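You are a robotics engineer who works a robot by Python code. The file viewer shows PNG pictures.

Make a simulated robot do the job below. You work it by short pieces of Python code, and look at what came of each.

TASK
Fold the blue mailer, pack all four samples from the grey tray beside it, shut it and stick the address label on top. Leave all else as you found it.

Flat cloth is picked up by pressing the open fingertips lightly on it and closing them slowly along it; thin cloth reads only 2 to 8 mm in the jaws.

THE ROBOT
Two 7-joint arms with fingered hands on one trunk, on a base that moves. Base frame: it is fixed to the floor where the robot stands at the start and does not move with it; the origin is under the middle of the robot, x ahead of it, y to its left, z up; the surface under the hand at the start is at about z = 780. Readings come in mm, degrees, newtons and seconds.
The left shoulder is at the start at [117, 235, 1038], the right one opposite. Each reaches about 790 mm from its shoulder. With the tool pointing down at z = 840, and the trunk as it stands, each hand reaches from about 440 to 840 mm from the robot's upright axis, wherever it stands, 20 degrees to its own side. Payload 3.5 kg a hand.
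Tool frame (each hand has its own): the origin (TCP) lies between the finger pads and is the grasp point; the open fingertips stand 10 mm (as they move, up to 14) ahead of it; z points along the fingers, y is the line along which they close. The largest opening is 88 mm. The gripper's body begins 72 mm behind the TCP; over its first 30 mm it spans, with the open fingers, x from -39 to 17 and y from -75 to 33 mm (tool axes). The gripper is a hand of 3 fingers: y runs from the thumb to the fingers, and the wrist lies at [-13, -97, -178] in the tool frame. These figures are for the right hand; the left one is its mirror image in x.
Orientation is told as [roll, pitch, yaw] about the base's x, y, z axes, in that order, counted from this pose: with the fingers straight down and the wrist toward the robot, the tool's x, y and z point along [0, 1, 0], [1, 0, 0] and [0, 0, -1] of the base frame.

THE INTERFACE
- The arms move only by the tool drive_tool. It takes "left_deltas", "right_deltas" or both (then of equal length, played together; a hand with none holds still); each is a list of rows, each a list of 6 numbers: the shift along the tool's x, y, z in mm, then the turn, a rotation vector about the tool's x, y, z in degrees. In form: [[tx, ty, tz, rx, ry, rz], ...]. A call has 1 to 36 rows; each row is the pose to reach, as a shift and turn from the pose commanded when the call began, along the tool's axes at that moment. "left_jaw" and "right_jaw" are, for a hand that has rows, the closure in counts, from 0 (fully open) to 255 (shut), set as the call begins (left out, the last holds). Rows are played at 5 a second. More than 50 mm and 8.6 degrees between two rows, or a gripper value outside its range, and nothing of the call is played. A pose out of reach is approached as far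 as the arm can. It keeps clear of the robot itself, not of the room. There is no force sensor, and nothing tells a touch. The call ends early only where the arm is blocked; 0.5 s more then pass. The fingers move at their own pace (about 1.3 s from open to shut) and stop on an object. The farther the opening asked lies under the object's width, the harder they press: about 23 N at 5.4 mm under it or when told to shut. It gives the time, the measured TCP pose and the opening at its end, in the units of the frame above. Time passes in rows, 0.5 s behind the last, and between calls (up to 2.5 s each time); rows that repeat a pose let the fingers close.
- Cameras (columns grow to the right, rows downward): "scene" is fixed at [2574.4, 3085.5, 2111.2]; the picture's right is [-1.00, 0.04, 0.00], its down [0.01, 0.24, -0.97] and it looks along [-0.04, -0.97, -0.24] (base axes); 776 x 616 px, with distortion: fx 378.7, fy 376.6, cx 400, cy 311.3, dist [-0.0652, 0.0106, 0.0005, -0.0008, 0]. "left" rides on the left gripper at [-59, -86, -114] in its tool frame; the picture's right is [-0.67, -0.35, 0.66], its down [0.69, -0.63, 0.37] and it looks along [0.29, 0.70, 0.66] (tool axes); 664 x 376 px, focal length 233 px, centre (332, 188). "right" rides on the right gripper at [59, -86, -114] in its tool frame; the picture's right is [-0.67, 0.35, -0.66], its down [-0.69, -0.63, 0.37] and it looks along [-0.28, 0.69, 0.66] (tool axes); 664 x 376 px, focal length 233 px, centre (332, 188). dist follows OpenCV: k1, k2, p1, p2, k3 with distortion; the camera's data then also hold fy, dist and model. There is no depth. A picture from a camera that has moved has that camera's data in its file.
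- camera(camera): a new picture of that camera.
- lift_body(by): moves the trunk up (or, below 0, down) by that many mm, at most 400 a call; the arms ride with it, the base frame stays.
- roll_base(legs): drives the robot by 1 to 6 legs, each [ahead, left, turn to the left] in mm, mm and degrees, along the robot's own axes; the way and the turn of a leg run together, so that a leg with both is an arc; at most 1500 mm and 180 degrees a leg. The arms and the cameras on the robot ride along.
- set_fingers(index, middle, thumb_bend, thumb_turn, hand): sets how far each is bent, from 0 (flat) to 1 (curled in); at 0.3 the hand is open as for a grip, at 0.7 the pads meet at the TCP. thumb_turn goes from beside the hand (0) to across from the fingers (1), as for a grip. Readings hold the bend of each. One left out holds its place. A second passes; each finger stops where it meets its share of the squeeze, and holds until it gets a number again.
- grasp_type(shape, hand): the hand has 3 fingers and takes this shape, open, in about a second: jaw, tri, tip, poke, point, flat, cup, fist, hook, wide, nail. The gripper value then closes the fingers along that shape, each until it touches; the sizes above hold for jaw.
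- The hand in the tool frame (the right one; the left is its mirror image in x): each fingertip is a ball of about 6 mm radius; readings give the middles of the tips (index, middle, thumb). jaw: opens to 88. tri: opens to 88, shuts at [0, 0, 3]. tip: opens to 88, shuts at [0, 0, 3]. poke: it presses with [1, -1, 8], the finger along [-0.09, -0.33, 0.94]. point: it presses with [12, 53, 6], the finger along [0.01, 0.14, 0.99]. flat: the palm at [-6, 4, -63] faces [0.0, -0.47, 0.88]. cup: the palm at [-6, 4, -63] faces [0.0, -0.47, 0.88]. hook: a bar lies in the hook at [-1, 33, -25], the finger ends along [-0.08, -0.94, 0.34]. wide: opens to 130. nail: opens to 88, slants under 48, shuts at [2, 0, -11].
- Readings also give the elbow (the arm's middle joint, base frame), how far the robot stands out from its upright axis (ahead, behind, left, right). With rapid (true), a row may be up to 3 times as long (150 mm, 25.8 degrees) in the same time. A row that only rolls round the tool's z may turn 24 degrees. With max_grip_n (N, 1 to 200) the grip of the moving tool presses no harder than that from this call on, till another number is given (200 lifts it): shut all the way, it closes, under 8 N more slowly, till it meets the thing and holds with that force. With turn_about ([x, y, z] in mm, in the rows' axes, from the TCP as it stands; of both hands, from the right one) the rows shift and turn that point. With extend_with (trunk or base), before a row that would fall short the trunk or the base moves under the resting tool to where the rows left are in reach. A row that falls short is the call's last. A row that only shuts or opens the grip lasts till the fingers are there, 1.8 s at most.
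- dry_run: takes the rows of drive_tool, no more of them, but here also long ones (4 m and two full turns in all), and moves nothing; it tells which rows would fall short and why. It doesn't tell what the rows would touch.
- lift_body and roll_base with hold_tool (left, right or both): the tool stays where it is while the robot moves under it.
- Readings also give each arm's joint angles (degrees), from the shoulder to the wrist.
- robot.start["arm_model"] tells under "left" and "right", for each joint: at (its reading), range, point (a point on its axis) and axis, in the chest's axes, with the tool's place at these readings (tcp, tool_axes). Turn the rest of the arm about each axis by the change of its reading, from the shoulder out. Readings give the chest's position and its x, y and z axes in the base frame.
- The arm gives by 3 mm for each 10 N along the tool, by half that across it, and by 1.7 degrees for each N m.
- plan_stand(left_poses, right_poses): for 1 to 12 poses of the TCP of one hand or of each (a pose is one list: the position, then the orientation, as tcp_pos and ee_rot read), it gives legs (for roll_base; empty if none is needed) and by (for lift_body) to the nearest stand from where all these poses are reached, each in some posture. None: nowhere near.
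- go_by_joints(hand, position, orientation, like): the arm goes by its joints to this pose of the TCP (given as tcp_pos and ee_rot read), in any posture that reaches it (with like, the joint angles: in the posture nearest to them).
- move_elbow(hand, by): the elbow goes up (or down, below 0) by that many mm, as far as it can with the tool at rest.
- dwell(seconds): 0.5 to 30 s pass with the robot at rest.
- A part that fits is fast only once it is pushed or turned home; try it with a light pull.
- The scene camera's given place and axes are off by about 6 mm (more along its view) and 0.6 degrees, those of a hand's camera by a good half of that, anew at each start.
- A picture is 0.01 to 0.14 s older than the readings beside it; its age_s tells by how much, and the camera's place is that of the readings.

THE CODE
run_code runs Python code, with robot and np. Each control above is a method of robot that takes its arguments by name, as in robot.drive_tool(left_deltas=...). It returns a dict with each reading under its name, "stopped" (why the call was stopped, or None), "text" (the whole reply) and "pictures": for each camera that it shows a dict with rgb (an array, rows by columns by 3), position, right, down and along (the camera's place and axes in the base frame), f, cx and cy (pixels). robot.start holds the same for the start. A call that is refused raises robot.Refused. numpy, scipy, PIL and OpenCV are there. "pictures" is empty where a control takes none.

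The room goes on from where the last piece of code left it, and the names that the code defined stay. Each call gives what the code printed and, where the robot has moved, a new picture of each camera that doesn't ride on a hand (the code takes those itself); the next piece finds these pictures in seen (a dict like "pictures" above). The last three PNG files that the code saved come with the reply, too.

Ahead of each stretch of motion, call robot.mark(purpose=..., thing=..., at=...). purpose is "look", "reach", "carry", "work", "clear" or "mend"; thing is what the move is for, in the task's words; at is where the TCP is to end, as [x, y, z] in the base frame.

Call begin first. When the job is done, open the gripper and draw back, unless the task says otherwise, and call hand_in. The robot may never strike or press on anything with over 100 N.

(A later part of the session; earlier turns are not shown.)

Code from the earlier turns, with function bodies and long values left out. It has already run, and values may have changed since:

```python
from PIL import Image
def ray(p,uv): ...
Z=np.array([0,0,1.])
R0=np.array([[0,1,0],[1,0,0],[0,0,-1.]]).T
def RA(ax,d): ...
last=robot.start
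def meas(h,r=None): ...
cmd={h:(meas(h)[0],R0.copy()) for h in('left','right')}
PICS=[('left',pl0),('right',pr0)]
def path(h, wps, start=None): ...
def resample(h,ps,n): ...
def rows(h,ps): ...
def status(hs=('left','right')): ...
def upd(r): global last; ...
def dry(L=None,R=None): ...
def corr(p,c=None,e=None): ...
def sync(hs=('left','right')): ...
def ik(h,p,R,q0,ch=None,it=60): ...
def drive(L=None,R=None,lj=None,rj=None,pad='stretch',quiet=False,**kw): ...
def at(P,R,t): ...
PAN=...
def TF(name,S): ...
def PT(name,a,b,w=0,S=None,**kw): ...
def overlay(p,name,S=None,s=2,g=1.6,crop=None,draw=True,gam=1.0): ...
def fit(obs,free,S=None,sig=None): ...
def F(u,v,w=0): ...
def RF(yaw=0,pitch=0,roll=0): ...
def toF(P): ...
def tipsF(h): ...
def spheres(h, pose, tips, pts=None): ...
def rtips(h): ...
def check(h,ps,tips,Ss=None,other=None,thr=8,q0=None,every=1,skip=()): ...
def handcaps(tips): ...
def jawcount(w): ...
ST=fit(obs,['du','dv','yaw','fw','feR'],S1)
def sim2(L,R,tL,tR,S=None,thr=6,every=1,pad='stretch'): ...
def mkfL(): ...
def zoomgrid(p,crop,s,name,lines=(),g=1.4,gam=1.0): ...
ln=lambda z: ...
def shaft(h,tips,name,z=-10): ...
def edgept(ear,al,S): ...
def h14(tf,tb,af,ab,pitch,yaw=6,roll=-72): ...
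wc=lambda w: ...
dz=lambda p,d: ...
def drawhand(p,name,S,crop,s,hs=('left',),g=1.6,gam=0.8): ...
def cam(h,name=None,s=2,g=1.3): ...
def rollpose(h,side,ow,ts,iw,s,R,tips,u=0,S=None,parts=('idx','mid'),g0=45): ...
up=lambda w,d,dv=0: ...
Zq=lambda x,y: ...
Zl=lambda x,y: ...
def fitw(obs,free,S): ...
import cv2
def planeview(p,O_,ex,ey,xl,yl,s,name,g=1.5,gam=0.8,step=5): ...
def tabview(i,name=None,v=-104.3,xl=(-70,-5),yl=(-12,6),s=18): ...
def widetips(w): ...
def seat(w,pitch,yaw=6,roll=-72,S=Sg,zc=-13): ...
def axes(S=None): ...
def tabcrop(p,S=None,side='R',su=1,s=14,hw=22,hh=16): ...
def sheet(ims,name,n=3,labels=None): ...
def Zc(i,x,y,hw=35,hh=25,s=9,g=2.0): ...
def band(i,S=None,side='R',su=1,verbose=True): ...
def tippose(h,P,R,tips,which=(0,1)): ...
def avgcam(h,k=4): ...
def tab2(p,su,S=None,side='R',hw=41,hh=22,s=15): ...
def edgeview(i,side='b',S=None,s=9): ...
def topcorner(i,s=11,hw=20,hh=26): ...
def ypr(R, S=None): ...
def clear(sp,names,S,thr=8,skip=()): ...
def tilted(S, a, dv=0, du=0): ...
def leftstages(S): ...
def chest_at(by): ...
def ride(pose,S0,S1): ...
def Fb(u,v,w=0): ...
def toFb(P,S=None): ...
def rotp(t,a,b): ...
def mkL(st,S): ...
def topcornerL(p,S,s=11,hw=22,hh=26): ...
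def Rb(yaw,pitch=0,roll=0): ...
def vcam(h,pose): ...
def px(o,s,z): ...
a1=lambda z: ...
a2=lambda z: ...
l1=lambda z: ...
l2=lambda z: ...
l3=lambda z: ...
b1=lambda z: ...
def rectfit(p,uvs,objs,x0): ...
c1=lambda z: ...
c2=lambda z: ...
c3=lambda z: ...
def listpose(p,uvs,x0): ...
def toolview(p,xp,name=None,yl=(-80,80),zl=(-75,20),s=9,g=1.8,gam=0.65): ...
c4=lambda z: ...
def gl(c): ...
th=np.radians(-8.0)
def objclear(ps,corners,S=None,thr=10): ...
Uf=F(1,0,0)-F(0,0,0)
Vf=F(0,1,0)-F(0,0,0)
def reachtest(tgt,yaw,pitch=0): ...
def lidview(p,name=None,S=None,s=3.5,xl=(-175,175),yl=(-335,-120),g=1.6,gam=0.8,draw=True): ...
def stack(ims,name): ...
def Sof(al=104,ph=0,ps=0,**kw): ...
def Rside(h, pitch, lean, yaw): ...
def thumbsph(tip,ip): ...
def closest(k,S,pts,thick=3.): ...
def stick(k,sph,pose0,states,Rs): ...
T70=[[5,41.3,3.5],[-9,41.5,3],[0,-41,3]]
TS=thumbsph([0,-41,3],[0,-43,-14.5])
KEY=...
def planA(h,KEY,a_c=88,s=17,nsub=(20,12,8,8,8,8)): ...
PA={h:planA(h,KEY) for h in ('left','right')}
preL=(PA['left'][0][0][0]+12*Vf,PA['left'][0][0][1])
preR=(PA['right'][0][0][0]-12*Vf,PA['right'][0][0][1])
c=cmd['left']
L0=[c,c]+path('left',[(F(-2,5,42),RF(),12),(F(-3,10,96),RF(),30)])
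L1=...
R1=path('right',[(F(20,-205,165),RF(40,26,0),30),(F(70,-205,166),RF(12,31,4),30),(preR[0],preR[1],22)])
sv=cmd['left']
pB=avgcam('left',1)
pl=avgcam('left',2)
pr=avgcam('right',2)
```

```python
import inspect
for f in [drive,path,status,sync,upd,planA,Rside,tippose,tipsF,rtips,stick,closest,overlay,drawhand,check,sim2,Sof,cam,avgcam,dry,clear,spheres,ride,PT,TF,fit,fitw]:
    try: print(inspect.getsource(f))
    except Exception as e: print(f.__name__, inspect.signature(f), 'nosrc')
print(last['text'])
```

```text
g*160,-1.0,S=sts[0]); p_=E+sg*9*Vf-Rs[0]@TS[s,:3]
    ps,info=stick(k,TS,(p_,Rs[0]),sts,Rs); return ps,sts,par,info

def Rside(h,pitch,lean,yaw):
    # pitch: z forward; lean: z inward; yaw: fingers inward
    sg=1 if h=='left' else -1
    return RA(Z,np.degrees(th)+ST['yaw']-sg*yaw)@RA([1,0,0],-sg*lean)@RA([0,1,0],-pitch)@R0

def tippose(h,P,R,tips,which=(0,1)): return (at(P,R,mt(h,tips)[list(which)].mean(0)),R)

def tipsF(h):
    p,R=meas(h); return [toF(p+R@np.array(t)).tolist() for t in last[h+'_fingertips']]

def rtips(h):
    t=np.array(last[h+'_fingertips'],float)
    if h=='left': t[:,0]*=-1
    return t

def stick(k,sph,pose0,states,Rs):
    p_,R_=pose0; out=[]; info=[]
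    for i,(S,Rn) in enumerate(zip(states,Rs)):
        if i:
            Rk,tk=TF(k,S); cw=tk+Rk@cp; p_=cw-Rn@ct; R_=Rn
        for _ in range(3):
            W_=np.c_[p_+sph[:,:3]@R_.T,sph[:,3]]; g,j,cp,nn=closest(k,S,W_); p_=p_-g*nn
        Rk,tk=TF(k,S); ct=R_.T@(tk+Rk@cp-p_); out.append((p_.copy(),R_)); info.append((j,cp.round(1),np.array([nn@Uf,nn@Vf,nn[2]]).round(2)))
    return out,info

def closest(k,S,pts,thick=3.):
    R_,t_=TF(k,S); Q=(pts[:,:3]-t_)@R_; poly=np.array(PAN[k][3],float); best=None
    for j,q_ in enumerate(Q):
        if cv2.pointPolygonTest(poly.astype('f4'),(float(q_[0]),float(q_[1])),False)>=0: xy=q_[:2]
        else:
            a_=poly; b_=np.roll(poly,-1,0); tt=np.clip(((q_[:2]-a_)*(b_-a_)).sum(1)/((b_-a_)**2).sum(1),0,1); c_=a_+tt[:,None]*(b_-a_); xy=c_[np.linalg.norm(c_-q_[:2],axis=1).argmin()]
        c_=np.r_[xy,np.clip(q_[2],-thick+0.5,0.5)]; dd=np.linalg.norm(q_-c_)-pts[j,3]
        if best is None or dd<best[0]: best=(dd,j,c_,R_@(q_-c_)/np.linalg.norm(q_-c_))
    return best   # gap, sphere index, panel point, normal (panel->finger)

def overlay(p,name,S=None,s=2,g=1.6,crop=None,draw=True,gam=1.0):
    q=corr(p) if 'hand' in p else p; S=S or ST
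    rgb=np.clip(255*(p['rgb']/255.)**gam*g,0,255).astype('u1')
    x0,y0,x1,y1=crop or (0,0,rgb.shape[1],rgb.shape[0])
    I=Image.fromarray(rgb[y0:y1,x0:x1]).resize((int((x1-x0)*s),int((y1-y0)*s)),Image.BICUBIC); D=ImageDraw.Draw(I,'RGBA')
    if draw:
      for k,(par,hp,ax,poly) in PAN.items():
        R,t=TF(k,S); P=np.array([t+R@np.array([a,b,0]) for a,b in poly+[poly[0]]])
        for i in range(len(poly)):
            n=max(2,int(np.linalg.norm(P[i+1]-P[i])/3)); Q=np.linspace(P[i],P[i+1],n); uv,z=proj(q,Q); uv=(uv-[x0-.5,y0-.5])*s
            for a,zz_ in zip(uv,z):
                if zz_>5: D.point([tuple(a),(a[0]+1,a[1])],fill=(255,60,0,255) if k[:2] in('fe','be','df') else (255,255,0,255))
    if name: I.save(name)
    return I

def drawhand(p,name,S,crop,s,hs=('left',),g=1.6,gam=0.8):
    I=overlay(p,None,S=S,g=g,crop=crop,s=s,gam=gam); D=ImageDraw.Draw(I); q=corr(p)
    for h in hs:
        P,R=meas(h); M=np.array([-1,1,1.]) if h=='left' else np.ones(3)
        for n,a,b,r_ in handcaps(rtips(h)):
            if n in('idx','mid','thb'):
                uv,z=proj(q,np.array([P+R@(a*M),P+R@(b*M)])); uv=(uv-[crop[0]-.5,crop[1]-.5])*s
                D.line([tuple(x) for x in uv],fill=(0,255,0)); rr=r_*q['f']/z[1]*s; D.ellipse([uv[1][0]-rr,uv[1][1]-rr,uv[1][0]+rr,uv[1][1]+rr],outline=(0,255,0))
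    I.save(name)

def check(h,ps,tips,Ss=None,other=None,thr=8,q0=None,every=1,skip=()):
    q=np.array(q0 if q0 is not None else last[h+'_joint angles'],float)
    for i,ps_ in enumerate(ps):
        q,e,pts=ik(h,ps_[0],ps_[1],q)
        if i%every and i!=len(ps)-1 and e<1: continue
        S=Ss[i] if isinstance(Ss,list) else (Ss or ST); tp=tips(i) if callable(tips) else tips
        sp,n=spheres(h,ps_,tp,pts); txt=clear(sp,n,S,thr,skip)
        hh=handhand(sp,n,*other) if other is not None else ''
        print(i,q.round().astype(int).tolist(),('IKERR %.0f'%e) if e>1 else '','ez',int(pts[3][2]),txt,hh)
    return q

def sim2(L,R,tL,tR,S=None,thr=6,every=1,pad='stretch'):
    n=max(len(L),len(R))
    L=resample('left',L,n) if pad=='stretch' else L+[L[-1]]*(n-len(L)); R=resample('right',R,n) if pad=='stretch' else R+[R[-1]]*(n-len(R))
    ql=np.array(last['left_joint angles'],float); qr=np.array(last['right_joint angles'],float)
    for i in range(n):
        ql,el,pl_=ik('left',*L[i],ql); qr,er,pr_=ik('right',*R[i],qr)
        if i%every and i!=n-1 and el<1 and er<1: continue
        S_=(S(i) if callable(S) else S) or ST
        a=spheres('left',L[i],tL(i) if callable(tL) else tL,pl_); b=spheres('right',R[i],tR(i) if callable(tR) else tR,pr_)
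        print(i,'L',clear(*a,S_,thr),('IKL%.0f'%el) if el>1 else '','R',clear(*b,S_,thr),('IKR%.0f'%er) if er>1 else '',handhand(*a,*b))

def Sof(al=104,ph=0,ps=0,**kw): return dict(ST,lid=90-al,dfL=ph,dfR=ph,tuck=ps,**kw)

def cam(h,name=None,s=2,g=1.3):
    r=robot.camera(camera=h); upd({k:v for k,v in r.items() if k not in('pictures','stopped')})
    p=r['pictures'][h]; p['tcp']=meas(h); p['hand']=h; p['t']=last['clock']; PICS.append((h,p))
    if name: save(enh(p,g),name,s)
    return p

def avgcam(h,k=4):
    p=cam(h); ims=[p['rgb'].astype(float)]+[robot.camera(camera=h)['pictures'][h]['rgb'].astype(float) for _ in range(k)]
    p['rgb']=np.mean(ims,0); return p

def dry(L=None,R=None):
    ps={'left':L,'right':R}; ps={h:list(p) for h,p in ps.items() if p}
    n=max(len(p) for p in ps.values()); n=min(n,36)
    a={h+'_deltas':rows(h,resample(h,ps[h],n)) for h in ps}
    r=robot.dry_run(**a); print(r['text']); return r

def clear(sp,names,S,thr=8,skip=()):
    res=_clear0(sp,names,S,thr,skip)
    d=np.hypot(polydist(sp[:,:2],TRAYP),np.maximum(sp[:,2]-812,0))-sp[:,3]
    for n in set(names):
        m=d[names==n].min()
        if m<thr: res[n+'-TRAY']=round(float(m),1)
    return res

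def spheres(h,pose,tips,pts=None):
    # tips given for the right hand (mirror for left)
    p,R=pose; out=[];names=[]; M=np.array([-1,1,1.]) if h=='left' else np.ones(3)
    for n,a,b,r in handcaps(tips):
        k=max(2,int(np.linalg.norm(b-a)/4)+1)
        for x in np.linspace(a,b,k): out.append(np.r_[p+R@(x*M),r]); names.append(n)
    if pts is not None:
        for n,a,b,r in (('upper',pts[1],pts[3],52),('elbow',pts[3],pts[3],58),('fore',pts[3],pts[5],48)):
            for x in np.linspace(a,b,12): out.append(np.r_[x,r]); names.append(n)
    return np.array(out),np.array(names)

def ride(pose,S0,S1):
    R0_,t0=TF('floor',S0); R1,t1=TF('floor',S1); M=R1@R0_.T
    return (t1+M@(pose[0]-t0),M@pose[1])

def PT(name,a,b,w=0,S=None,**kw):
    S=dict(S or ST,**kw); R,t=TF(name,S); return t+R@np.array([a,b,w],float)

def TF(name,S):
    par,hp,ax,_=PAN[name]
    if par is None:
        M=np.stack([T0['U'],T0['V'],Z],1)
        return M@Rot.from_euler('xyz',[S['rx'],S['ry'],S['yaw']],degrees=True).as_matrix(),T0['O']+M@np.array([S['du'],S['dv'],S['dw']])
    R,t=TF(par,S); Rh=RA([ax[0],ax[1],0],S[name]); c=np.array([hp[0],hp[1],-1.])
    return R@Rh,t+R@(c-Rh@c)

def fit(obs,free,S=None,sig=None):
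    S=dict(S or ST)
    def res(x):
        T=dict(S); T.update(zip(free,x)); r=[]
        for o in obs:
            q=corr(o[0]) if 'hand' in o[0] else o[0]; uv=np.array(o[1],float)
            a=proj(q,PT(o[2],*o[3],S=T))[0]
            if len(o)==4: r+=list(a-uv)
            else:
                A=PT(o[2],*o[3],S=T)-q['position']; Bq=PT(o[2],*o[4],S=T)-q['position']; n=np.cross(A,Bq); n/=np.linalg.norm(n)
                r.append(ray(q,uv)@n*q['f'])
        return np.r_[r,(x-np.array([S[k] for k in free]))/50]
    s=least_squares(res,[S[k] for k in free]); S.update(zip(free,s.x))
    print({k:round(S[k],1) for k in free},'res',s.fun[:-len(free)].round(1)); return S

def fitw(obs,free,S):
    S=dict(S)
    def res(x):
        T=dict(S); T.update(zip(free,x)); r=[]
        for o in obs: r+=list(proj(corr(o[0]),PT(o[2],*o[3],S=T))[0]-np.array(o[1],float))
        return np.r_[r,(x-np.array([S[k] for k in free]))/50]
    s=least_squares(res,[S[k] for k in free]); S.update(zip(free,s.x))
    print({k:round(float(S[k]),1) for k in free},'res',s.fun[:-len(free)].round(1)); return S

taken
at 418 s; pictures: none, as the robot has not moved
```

```python
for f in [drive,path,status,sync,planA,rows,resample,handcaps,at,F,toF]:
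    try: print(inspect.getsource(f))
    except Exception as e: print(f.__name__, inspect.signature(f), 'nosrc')
print(ST); print({k:PAN[k] for k in PAN if k in('lid','dfL','dfR','tuck','back')}); print(TS)
pl=avgcam('left');pr=avgcam('right')
drawhand(pl,'l.png',Sof(),(0,0,664,376),2,hs=('left','right'));drawhand(pr,'r.png',Sof(),(0,0,664,376),2,hs=('left','right'))
status()
```

```text
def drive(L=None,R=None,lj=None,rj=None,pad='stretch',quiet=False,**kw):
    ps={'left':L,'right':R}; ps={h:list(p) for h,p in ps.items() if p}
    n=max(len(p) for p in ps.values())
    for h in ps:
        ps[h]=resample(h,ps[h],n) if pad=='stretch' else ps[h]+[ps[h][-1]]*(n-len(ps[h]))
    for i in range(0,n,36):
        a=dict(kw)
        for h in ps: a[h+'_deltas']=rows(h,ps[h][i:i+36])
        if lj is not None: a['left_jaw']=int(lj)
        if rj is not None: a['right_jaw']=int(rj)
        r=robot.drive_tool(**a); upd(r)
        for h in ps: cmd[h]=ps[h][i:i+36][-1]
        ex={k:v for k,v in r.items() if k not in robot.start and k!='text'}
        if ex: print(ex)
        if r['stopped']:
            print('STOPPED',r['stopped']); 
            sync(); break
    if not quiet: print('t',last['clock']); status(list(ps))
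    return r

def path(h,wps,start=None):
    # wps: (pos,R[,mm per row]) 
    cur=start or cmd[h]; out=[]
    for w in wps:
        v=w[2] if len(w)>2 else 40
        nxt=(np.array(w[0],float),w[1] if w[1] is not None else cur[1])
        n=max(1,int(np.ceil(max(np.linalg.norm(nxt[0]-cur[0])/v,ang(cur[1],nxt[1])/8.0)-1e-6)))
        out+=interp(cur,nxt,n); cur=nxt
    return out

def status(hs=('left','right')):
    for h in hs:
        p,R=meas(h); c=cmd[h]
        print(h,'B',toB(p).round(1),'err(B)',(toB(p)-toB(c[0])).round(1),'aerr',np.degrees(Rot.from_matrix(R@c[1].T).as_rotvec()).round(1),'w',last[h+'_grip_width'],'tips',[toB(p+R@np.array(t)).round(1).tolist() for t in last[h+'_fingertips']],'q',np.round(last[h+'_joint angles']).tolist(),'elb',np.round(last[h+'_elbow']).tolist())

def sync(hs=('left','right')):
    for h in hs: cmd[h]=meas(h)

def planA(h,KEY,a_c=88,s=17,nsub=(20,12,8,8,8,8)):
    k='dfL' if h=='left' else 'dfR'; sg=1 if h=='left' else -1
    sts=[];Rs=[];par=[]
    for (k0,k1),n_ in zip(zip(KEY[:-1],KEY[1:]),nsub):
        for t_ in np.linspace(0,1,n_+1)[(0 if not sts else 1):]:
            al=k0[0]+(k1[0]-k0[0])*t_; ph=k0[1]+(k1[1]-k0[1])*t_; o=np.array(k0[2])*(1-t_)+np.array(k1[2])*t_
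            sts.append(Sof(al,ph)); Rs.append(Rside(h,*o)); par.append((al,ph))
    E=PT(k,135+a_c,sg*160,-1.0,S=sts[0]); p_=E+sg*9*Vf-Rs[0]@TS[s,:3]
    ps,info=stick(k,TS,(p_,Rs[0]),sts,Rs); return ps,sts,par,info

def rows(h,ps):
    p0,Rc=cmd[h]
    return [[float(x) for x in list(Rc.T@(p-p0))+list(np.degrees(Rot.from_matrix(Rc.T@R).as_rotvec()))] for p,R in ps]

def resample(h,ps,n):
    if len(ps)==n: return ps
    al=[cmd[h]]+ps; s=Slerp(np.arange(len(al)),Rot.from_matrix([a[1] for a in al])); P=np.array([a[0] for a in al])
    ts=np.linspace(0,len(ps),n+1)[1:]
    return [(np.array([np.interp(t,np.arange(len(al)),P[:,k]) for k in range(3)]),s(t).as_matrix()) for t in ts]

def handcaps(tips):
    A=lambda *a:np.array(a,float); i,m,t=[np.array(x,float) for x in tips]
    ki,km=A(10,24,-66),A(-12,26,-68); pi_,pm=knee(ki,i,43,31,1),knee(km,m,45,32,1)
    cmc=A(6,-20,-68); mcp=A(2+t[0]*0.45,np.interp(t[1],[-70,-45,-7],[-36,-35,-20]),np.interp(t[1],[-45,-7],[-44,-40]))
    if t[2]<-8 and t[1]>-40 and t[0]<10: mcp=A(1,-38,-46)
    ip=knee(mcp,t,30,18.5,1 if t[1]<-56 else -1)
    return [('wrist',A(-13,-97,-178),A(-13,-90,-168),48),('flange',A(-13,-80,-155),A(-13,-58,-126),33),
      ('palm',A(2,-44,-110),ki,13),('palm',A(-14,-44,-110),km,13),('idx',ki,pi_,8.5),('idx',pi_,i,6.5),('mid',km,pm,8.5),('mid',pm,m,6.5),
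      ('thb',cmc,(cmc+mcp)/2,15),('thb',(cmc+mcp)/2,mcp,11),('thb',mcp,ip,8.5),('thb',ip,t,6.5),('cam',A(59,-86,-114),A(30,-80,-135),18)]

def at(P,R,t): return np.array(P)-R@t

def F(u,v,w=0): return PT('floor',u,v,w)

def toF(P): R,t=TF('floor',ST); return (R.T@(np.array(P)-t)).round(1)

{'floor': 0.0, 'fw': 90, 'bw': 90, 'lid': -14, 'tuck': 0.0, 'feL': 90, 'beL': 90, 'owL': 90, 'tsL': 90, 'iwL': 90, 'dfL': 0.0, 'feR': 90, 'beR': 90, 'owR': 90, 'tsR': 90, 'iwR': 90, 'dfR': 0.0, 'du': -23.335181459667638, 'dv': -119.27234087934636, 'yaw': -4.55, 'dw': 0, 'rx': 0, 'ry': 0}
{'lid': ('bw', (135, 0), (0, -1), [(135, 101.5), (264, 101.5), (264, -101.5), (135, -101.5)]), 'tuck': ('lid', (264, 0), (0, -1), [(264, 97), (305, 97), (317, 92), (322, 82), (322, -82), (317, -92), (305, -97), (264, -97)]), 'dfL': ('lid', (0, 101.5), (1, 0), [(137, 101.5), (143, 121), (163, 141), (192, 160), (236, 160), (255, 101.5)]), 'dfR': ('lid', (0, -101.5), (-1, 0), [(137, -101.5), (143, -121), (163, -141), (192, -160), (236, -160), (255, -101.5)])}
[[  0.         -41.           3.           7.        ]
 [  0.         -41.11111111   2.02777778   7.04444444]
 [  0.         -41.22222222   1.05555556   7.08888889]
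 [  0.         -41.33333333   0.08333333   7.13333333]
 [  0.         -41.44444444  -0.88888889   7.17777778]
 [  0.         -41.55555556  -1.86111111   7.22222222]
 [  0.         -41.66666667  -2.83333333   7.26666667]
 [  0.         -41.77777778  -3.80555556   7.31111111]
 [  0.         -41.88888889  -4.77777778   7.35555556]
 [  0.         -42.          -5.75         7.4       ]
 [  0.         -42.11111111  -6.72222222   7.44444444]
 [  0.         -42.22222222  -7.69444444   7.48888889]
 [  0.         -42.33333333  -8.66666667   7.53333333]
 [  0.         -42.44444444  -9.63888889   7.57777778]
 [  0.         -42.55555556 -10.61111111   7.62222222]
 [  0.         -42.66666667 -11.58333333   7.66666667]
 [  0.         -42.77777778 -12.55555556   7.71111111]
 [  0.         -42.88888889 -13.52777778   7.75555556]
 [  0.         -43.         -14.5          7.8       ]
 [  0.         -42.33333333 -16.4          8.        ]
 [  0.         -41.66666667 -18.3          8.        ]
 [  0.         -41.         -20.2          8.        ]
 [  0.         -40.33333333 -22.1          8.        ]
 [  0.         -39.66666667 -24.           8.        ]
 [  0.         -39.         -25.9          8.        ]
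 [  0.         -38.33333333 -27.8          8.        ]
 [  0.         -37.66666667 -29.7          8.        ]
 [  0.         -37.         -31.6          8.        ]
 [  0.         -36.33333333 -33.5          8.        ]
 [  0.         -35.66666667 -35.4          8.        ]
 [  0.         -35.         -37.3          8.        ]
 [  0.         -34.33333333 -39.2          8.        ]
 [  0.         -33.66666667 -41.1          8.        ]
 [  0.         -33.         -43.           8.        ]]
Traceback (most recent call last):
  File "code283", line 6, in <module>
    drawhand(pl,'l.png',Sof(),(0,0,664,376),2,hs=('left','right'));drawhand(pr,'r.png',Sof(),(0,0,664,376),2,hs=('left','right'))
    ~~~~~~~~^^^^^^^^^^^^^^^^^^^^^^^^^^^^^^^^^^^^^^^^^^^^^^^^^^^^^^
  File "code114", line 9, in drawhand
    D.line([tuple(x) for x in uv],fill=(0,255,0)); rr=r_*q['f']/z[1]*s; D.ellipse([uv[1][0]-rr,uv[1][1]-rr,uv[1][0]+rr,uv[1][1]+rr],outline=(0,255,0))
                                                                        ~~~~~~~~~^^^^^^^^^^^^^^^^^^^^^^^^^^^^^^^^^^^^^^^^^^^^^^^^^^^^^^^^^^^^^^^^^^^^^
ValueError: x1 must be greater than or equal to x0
at 418 s; pictures: none, as the robot has not moved
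```

```python
drawhand(pl,'l.png',Sof(),(0,0,664,376),2,hs=('left',));drawhand(pr,'r.png',Sof(),(0,0,664,376),2,hs=('right',))
ps_=robot.camera(camera='scene')['pictures']['scene']; Image.fromarray(ps_['rgb']).resize((1164,924)).save('s.png')
status(); print(tipsF('left'),tipsF('right'))
for h in PA:
    for i in range(0,65,4): print(h,i,np.round(PA[h][2][i],0),toF(PA[h][0][i][0]),PA[h][3][i])
```

```text
left B [123.3  49.4 161.8] err(B) [ 2.4 -2.  -4.3] aerr [ 0.1 -0.1  0.4] w 74.4 tips [[159.5, 44.4, 180.2], [159.5, 58.8, 181.6], [91.1, 48.0, 136.8]] q [90.0, 41.0, -43.0, 72.0, 47.0, -53.0, 61.0] elb [417.0, 326.0, 957.0]
right B [  91.5 -309.1  162.9] err(B) [-0.6  1.6 -3.2] aerr [ 0.1 -0.1  0. ] w 71.4 tips [[127.2, -308.7, 184.5], [124.4, -323.2, 180.2], [58.9, -303.9, 137.0]] q [67.0, 46.0, -17.0, 101.0, 39.0, -90.0, 79.0] elb [363.0, -392.0, 879.0]
[[169.3, 177.6, 180.2], [168.1, 192.0, 181.6], [100.8, 175.9, 136.8]] [[165.1, -176.9, 184.5], [163.5, -191.5, 180.2], [96.6, -177.5, 137.0]]
left 0 [104.   0.] [130.3 169.7 166.1] (14, array([221.3, 160. ,  -2.5]), array([ 0.1 ,  0.99, -0.02]))
left 4 [104.  10.] [120.3 169.8 168.4] (14, array([221.2, 160. ,  -2.5]), array([ 0.09,  1.  , -0.02]))
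left 8 [104.  20.] [110.5 168.2 170.6] (14, array([221.1, 160. ,  -2.5]), array([ 0.08,  1.  , -0.02]))
left 12 [104.  30.] [101.3 164.9 172.8] (14, array([220.9, 160. ,  -2.5]), array([ 0.07,  1.  , -0.02]))
left 16 [104.  40.] [ 92.8 160.1 174.7] (14, array([220.8, 160. ,  -2.5]), array([ 0.06,  1.  , -0.01]))
left 20 [104.  50.] [ 85.5 153.9 176.3] (14, array([220.7, 160. ,  -2.5]), array([ 0.05,  1.  , -0.01]))
left 24 [103.  60.] [ 78.2 147.1 176.8] (13, array([219.8, 160. ,  -2.5]), array([ 0.14,  0.99, -0.03]))
left 28 [103.  70.] [ 72.3 139.3 176.9] (13, array([219.5, 160. ,  -2.5]), array([ 0.13,  0.99, -0.03]))
left 32 [102.  80.] [ 68.1 130.9 176.4] (13, array([219.2, 160. ,  -2.5]), array([ 0.11,  0.99, -0.02]))
left 36 [100.  90.] [ 65.2 123.9 173.5] (0, array([211.1, 148.7,  -2.5]), array([-0.,  1., -0.]))
left 40 [ 99. 100.] [ 64.  117.4 170.3] (0, array([210.5, 147.3,  -2.5]), array([-0.17,  0.98,  0.03]))
left 44 [ 90. 100.] [ 54.2 115.5 160.4] (0, array([210.3, 146.5,  -2.5]), array([-0.17,  0.98, -0.  ]))
left 48 [ 80. 100.] [ 45.4 112.8 148.7] (0, array([210. , 145.8,  -2.5]), array([-0.17,  0.98, -0.03]))
left 52 [ 70. 100.] [ 37.7 107.4 135.9] (0, array([210. , 144.8,  -2.5]), array([-0.16,  0.98, -0.06]))
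left 56 [ 60. 100.] [ 30.9 101.8 121.6] (0, array([209.9, 143.9,  -2.5]), array([-0.15,  0.98, -0.09]))
left 60 [ 51. 100.] [ 25.6  96.4 108.8] (0, array([209.7, 143. ,  -2.5]), array([-0.13,  0.98, -0.11]))
left 64 [ 42. 100.] [21.4 91.1 95.2] (0, array([209.4, 142.2,  -2.5]), array([-0.12,  0.98, -0.13]))
right 0 [104.   0.] [ 130.3 -169.7  166.1] (14, array([ 221.3, -160. ,   -2.5]), array([ 0.1 , -0.99, -0.02]))
right 4 [104.  10.] [ 120.3 -169.8  168.4] (14, array([ 221.2, -160. ,   -2.5]), array([ 0.09, -1.  , -0.02]))
right 8 [104.  20.] [ 110.5 -168.2  170.6] (14, array([ 221.1, -160. ,   -2.5]), array([ 0.08, -1.  , -0.02]))
right 12 [104.  30.] [ 101.3 -164.9  172.8] (14, array([ 220.9, -160. ,   -2.5]), array([ 0.07, -1.  , -0.02]))
right 16 [104.  40.] [  92.8 -160.1  174.7] (14, array([ 220.8, -160. ,   -2.5]), array([ 0.06, -1.  , -0.01]))
right 20 [104.  50.] [  85.5 -153.9  176.3] (14, array([ 220.7, -160. ,   -2.5]), array([ 0.05, -1.  , -0.01]))
right 24 [103.  60.] [  78.2 -147.1  176.8] (13, array([ 219.8, -160. ,   -2.5]), array([ 0.14, -0.99, -0.03]))
right 28 [103.  70.] [  72.3 -139.3  176.9] (13, array([ 219.5, -160. ,   -2.5]), array([ 0.13, -0.99, -0.03]))
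right 32 [102.  80.] [  68.1 -130.9  176.4] (13, array([ 219.2, -160. ,   -2.5]), array([ 0.11, -0.99, -0.02]))
right 36 [100.  90.] [  65.2 -123.9  173.5] (0, array([ 211.1, -148.7,   -2.5]), array([ 0., -1., -0.]))
right 40 [ 99. 100.] [  64.  -117.4  170.3] (0, array([ 210.5, -147.3,   -2.5]), array([-0.17, -0.98,  0.03]))
right 44 [ 90. 100.] [  54.2 -115.5  160.4] (0, array([ 210.3, -146.5,   -2.5]), array([-0.17, -0.98, -0.  ]))
right 48 [ 80. 100.] [  45.4 -112.8  148.7] (0, array([ 210. , -145.8,   -2.5]), array([-0.17, -0.98, -0.03]))
right 52 [ 70. 100.] [  37.7 -107.4  135.9] (0, array([ 210. , -144.8,   -2.5]), array([-0.16, -0.98, -0.06]))
right 56 [ 60. 100.] [  30.9 -101.8  121.6] (0, array([ 209.9, -143.9,   -2.5]), array([-0.15, -0.98, -0.09]))
right 60 [ 51. 100.] [ 25.6 -96.4 108.8] (0, array([ 209.7, -143. ,   -2.5]), array([-0.13, -0.98, -0.11]))
right 64 [ 42. 100.] [ 21.4 -91.1  95.2] (0, array([ 209.4, -142.2,   -2.5]), array([-0.12, -0.98, -0.13]))
at 418 s; pictures: l.png, r.png, s.png
```

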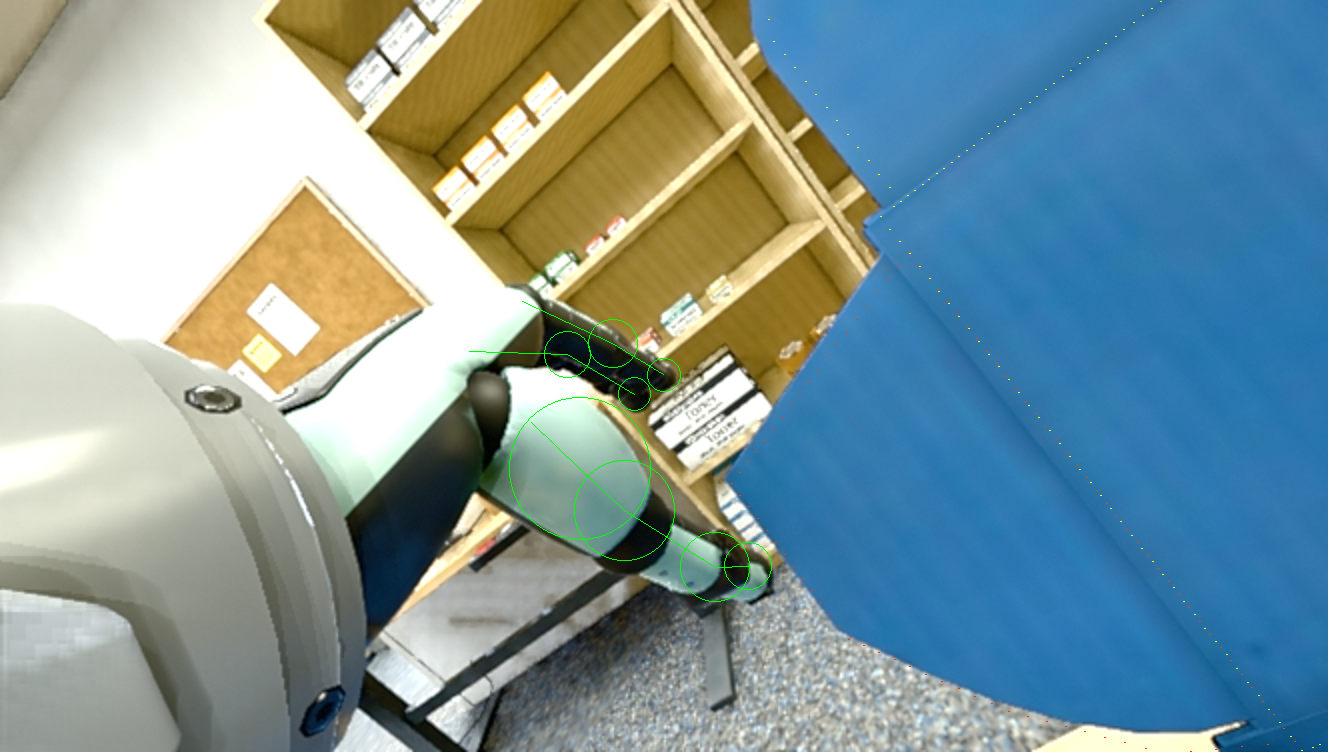

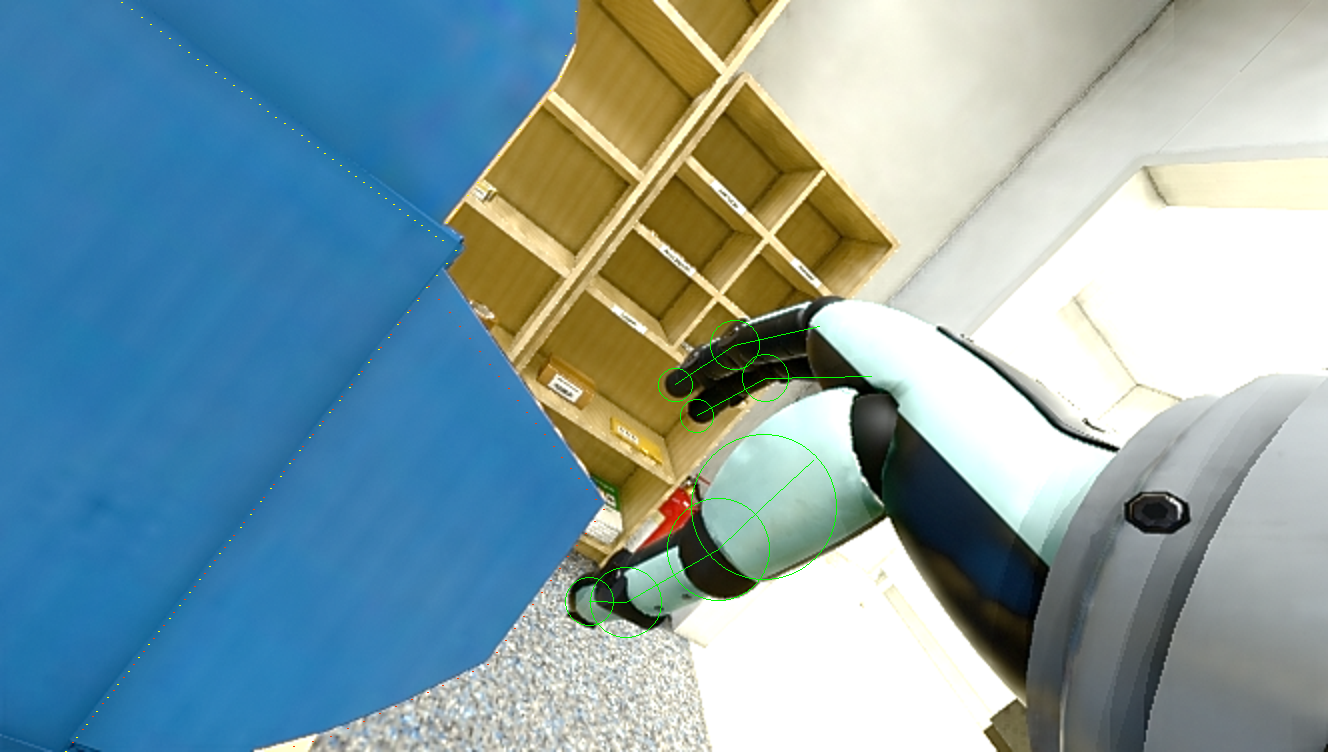

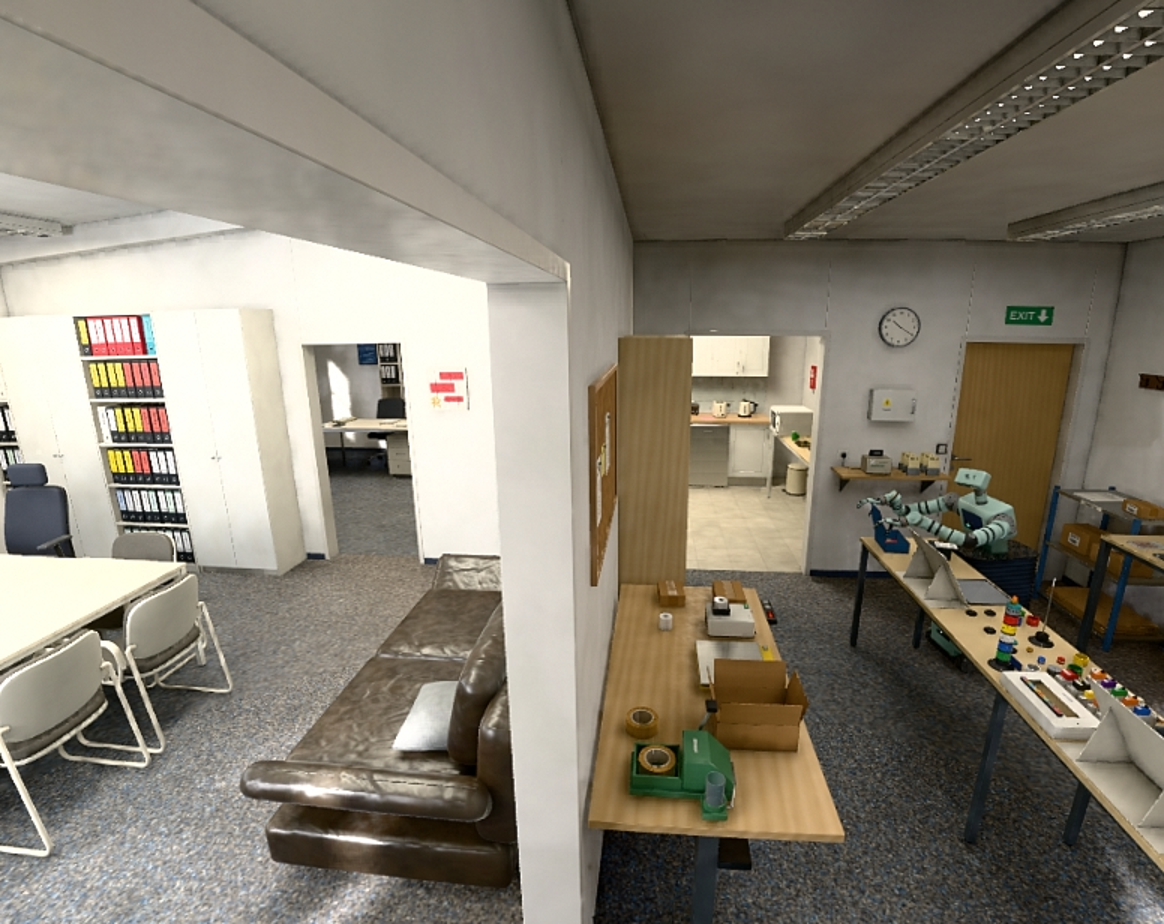

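```python
OFF={'left':-0.6*(meas('left')[0]-cmd['left'][0]),'right':-0.6*(meas('right')[0]-cmd['right'][0])}
def pa(h,i): p_,R_=PA[h][0][i]; return (p_+OFF[h],R_)
robot.mark(purpose='work',thing='dust flaps of the blue mailer',at=[float(x) for x in PA['right'][0][40][0]])
Ls=path('left',[(*pa('left',0),5)])+[pa('left',i) for i in (2,4,6,8,10)]
Rs_=path('right',[(*pa('right',0),5)])+[pa('right',i) for i in (2,4,6,8,10)]
print(len(Ls),len(Rs_))
drive(L=Ls,R=Rs_)
print(rtips('left').round(1),rtips('right').round(1)); print(tipsF('left')[2],tipsF('right')[2])
pl=avgcam('left');pr=avgcam('right')
S_=Sof(*PA['left'][2][10])
drawhand(pl,'l.png',S_,(0,0,664,376),2,hs=('left',));drawhand(pr,'r.png',S_,(0,0,664,376),2,hs=('right',))
```

```text
8 8
{"left joints allow a turn about the tool's z of": [30.0, -100.0], "right joints allow a turn about the tool's z of": [120.0, -290.0]}
t 420.3
left B [ 95.4  39.3 170.9] err(B) [ 1.4 -0.6 -3.4] aerr [ 0.3 -0.   0.1] w 70.6 tips [[132.2, 36.4, 190.1], [131.3, 50.3, 190.3], [62.8, 38.2, 145.7]] q [89.0, 44.0, -43.0, 81.0, 46.0, -62.0, 71.0] elb [410.0, 341.0, 956.0]
right B [  68.  -295.3  173.3] err(B) [-1.3 -0.4 -0.3] aerr [-0.1 -0.1  0.3] w 66.8 tips [[103.6, -296.7, 195.0], [100.4, -310.9, 190.3], [35.8, -289.9, 148.1]] q [67.0, 43.0, -15.0, 107.0, 39.0, -100.0, 84.0] elb [365.0, -380.0, 871.0]
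[[  4.5  41.1   5.1]
 [ -9.1  41.2   2.2]
 [ -1.8 -41.    2.8]] [[  6.2  41.2   2.6]
 [ -8.9  38.6   3.5]
 [ -2.5 -41.    2.5]]
[73.4, 163.8, 145.7] [72.5, -165.4, 148.1]
at 420 s; pictures: scene, l.png, r.png
```

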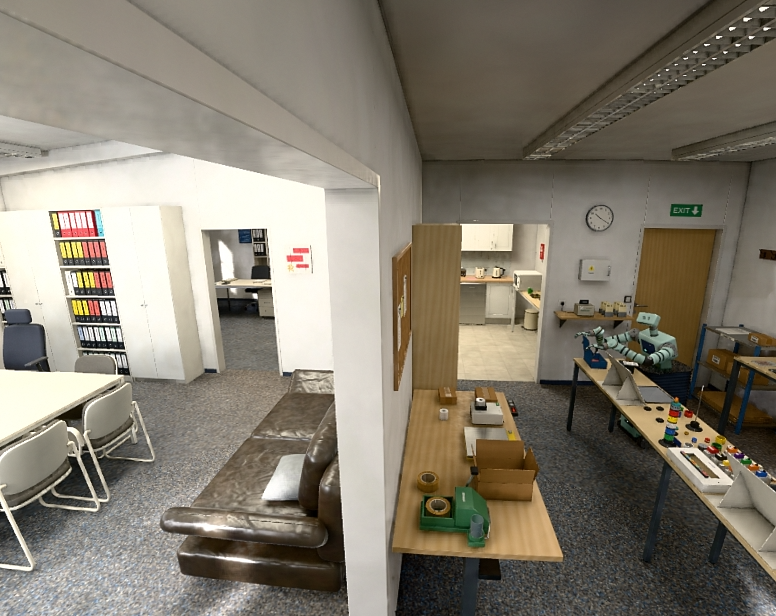

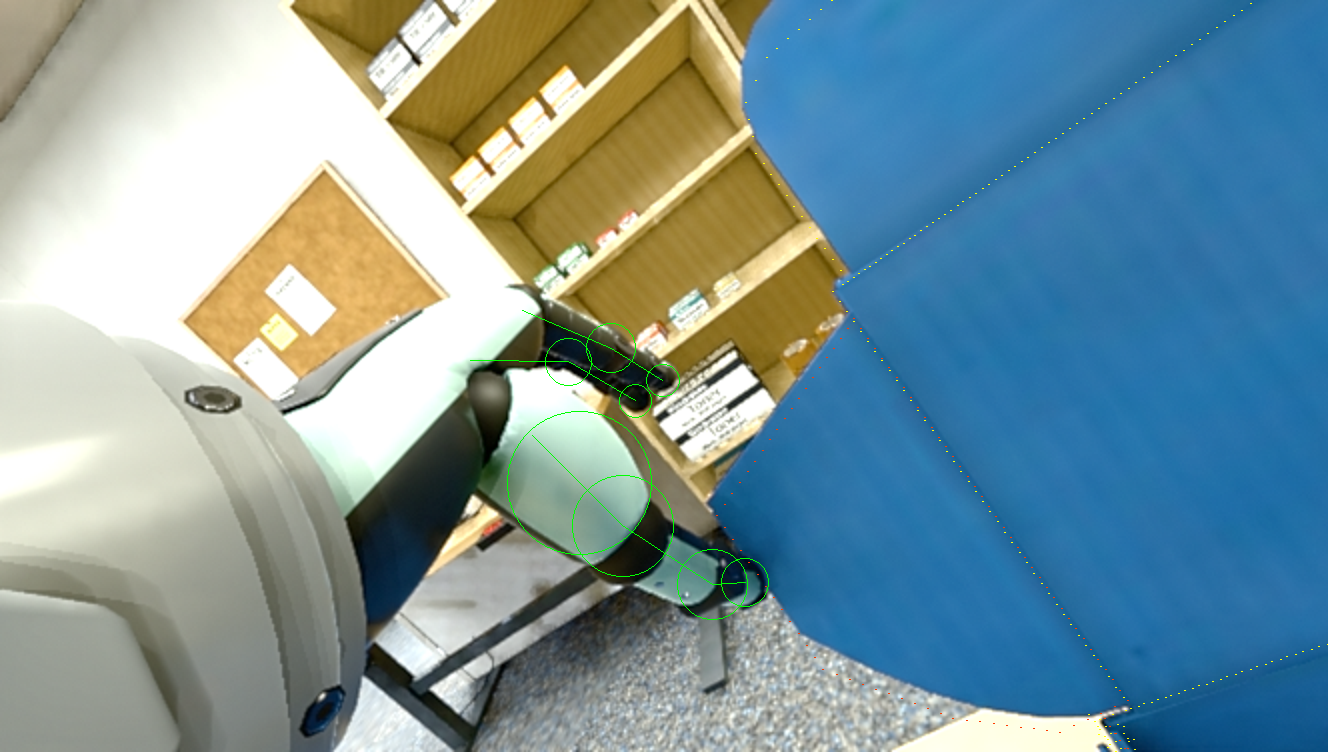

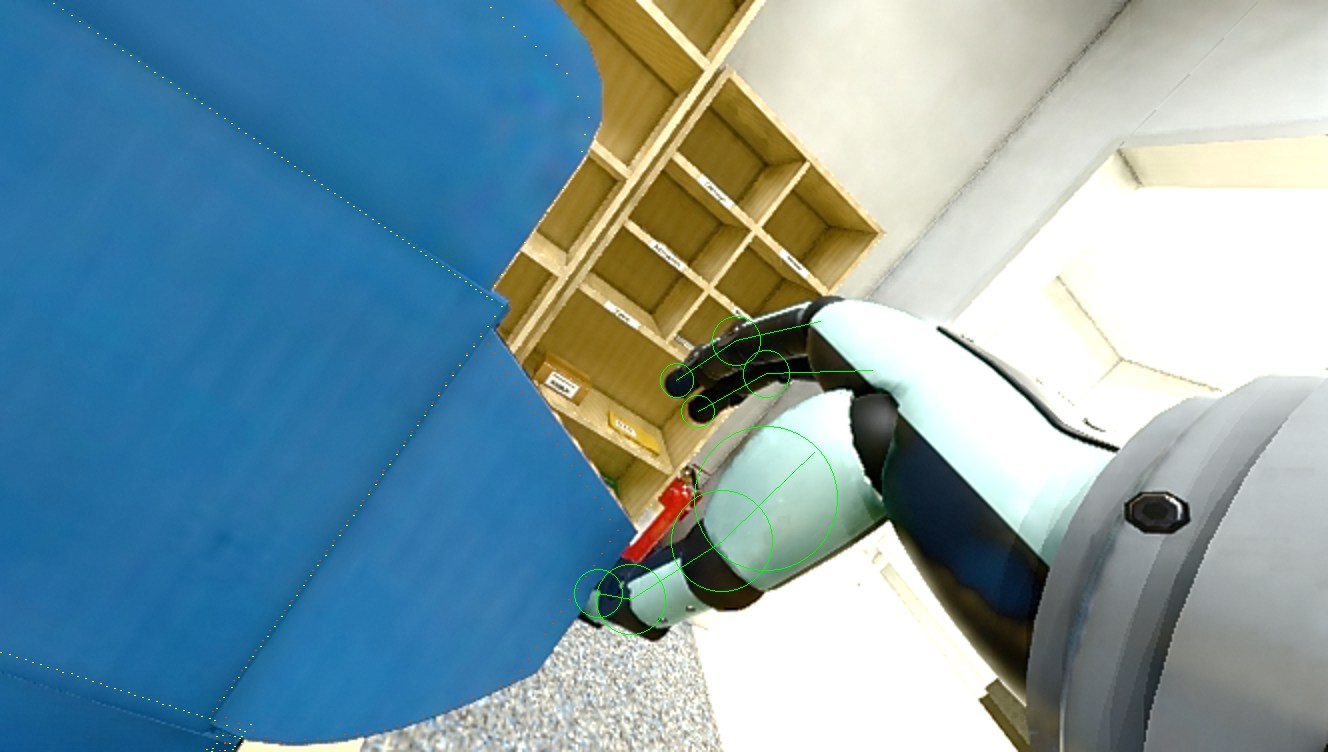

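```python
drawhand(pl,'l.png',S_,(300,200,480,360),6,hs=('left',),g=1.8,gam=0.7);drawhand(pr,'r.png',S_,(200,210,380,370),6,hs=('right',),g=1.8,gam=0.7)
obs=[(pl,(355,251),'dfL',(236,160,0)),(pl,(400.3,317),'dfL',(192,160,0)),(pl,(417.5,142.5),'lid',(264,101.5,0)),
(pr,(318.3,267.3),'dfR',(236,-160,0)),(pr,(268.3,336),'dfR',(192,-160,0)),(pr,(254,151.5),'lid',(264,-101.5,0))]
S1=fitw(obs,['lid','dfL','dfR'],S_)
S1=fitw(obs,['lid','dfL','dfR','dv','du'],S_)
```

```text
{'lid': -10.2, 'dfL': 4.0, 'dfR': 13.1} res [-1.4  1.3 -0.1 -0.9  0.2  2.9 -6.3 -1.3 -5.9 -2.4 -5.5  2. ]
{'lid': -9.8, 'dfL': 7.2, 'dfR': 14.9, 'dv': -121.2, 'du': -21.2} res [ 1.   0.3  3.1 -1.2  2.6 -0.1 -3.8 -0.3 -3.4 -1.9 -1.5  3.3]
at 420 s; pictures: l.png, r.png
```

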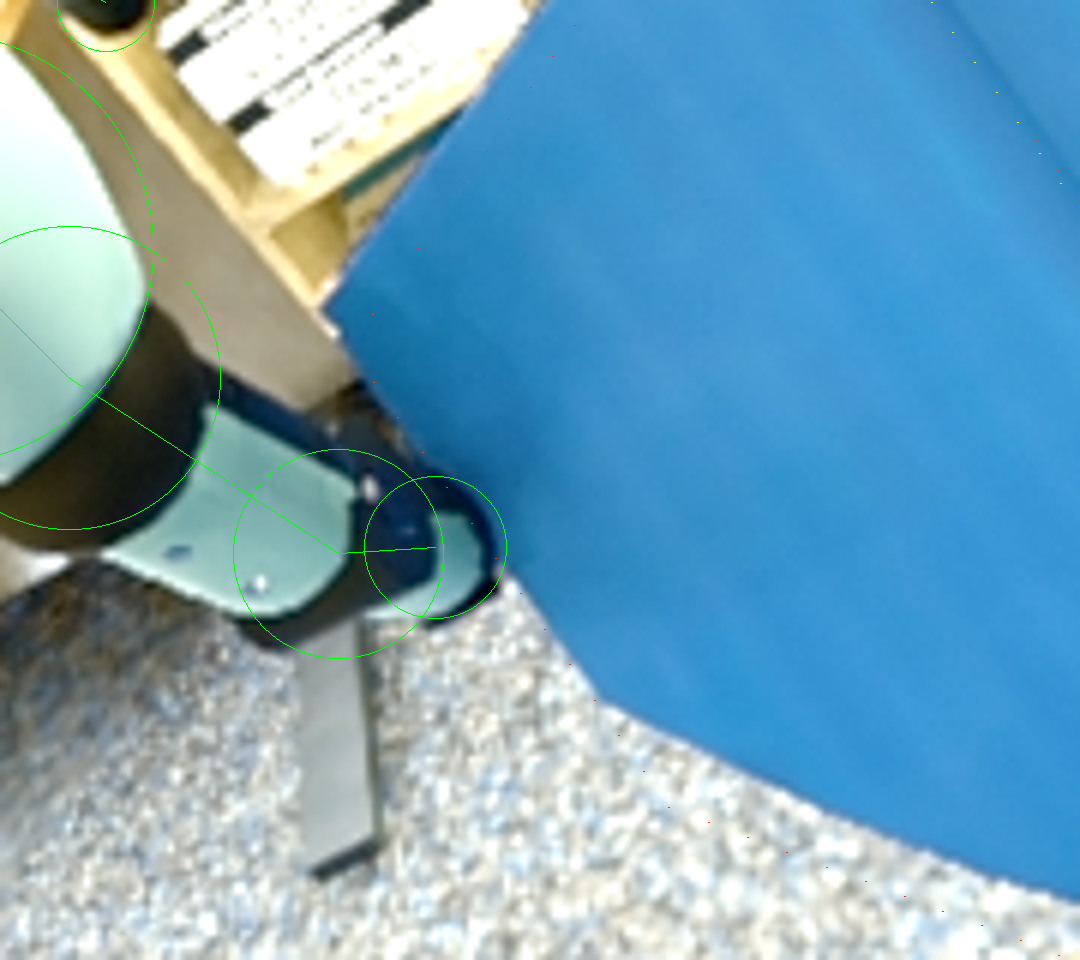

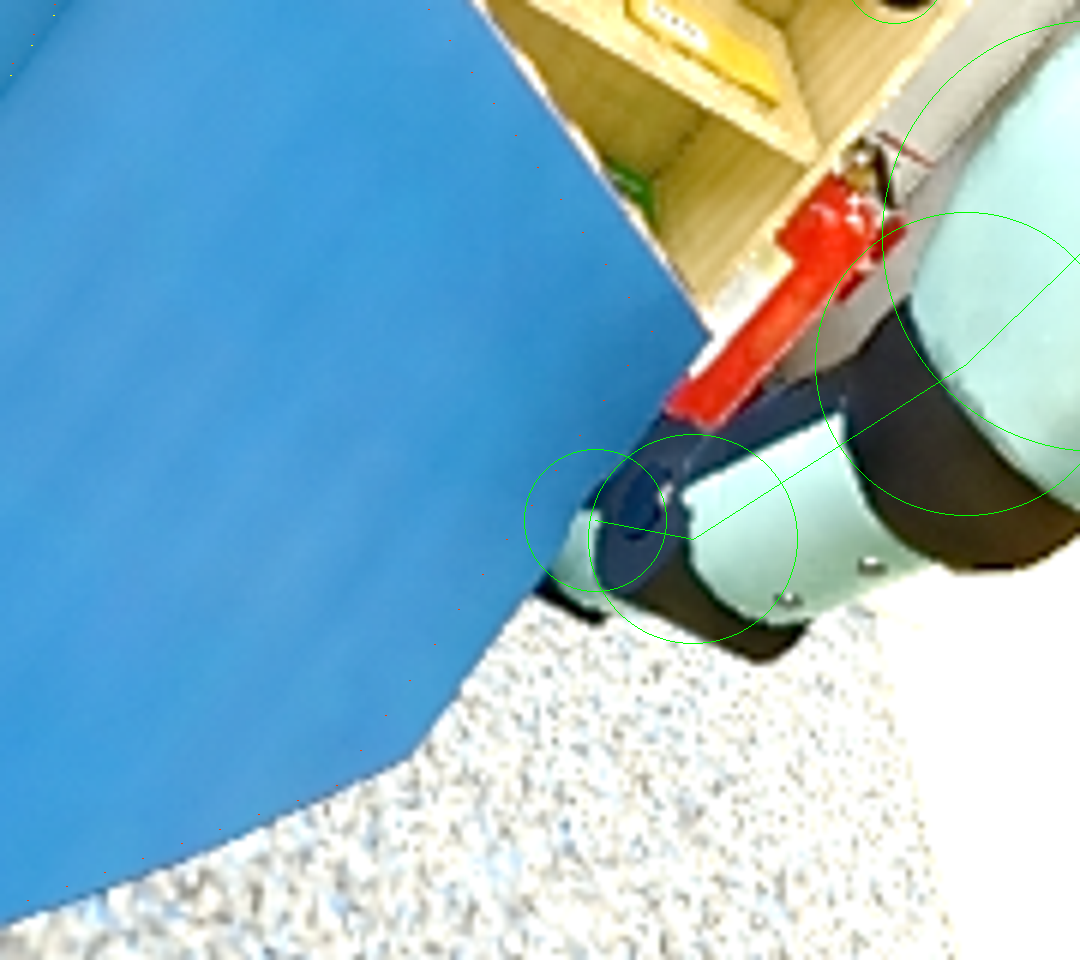

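```python
pl0,pr0=PICS[-4][1],PICS[-3][1]
print([ (h,p['t']) for h,p in PICS[-6:]])
def onv(p,uv,u):
    q=corr(p); d=ray(q,np.array(uv,float)); o=q['position']; t=(u-(o-F(0,0))@Uf)/(d@Uf); return toF(o+t*d)
ims=[overlay(pl0,None,S=Sof(),s=6,crop=(560,316,664,376),g=1.8,gam=.7),overlay(pl,None,S=Sof(100,5),s=6,crop=(510,316,614,376),g=1.8,gam=.7),overlay(pr0,None,S=Sof(),s=6,crop=(0,316,104,376),g=1.8,gam=.7),overlay(pr,None,S=Sof(100,14),s=6,crop=(60,316,164,376),g=1.8,gam=.7)]
W_=Image.new('RGB',(1248,720))
for i,I in enumerate(ims): W_.paste(I,((i%2)*624,(i//2)*360))
W_.save('a.png')
print('left before',onv(pl0,(606.5,369),69),'now',onv(pl,(551.5,358.5),69))
print('right before',onv(pr0,(39,372),69),'now',onv(pr,(121.5,369),69))
obs0=[(pl0,(363.5,238),'dfL',(236,160,0)),(pl0,(420,315.5),'dfL',(192,160,0)),(pl0,(432,111),'lid',(264,101.5,0)),(pr0,(301.5,252),'dfR',(236,-160,0)),(pr0,(244,330.5),'dfR',(192,-160,0)),(pr0,(232,119),'lid',(264,-101.5,0))]
fitw(obs0,['lid','dfL','dfR','dv'],Sof());fitw(obs,['lid','dfL','dfR','dv'],Sof());None
```

```text
[('left', 418.2), ('right', 418.2), ('left', 418.2), ('right', 418.2), ('left', 420.3), ('right', 420.3)]
left before [ 69.  111.8  71.5] now [ 69.  107.8  61.1]
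right before [  69.  -102.1   72.3] now [  69.  -111.5   57.9]
{'lid': -16.4, 'dfL': -1.0, 'dfR': 2.1, 'dv': -118.4} res [ 1.2  0.6  1.  -0.2  3.3  0.9 -2.5 -0.3 -2.3 -0.1 -4.2  6.3]
{'lid': -10.9, 'dfL': 6.1, 'dfR': 14.0, 'dv': -121.0} res [ 1.2  0.1  3.1 -0.8  2.8  0.6 -3.8 -0.6 -3.2 -1.4 -1.9  3.9]
at 420 s; pictures: a.png
```

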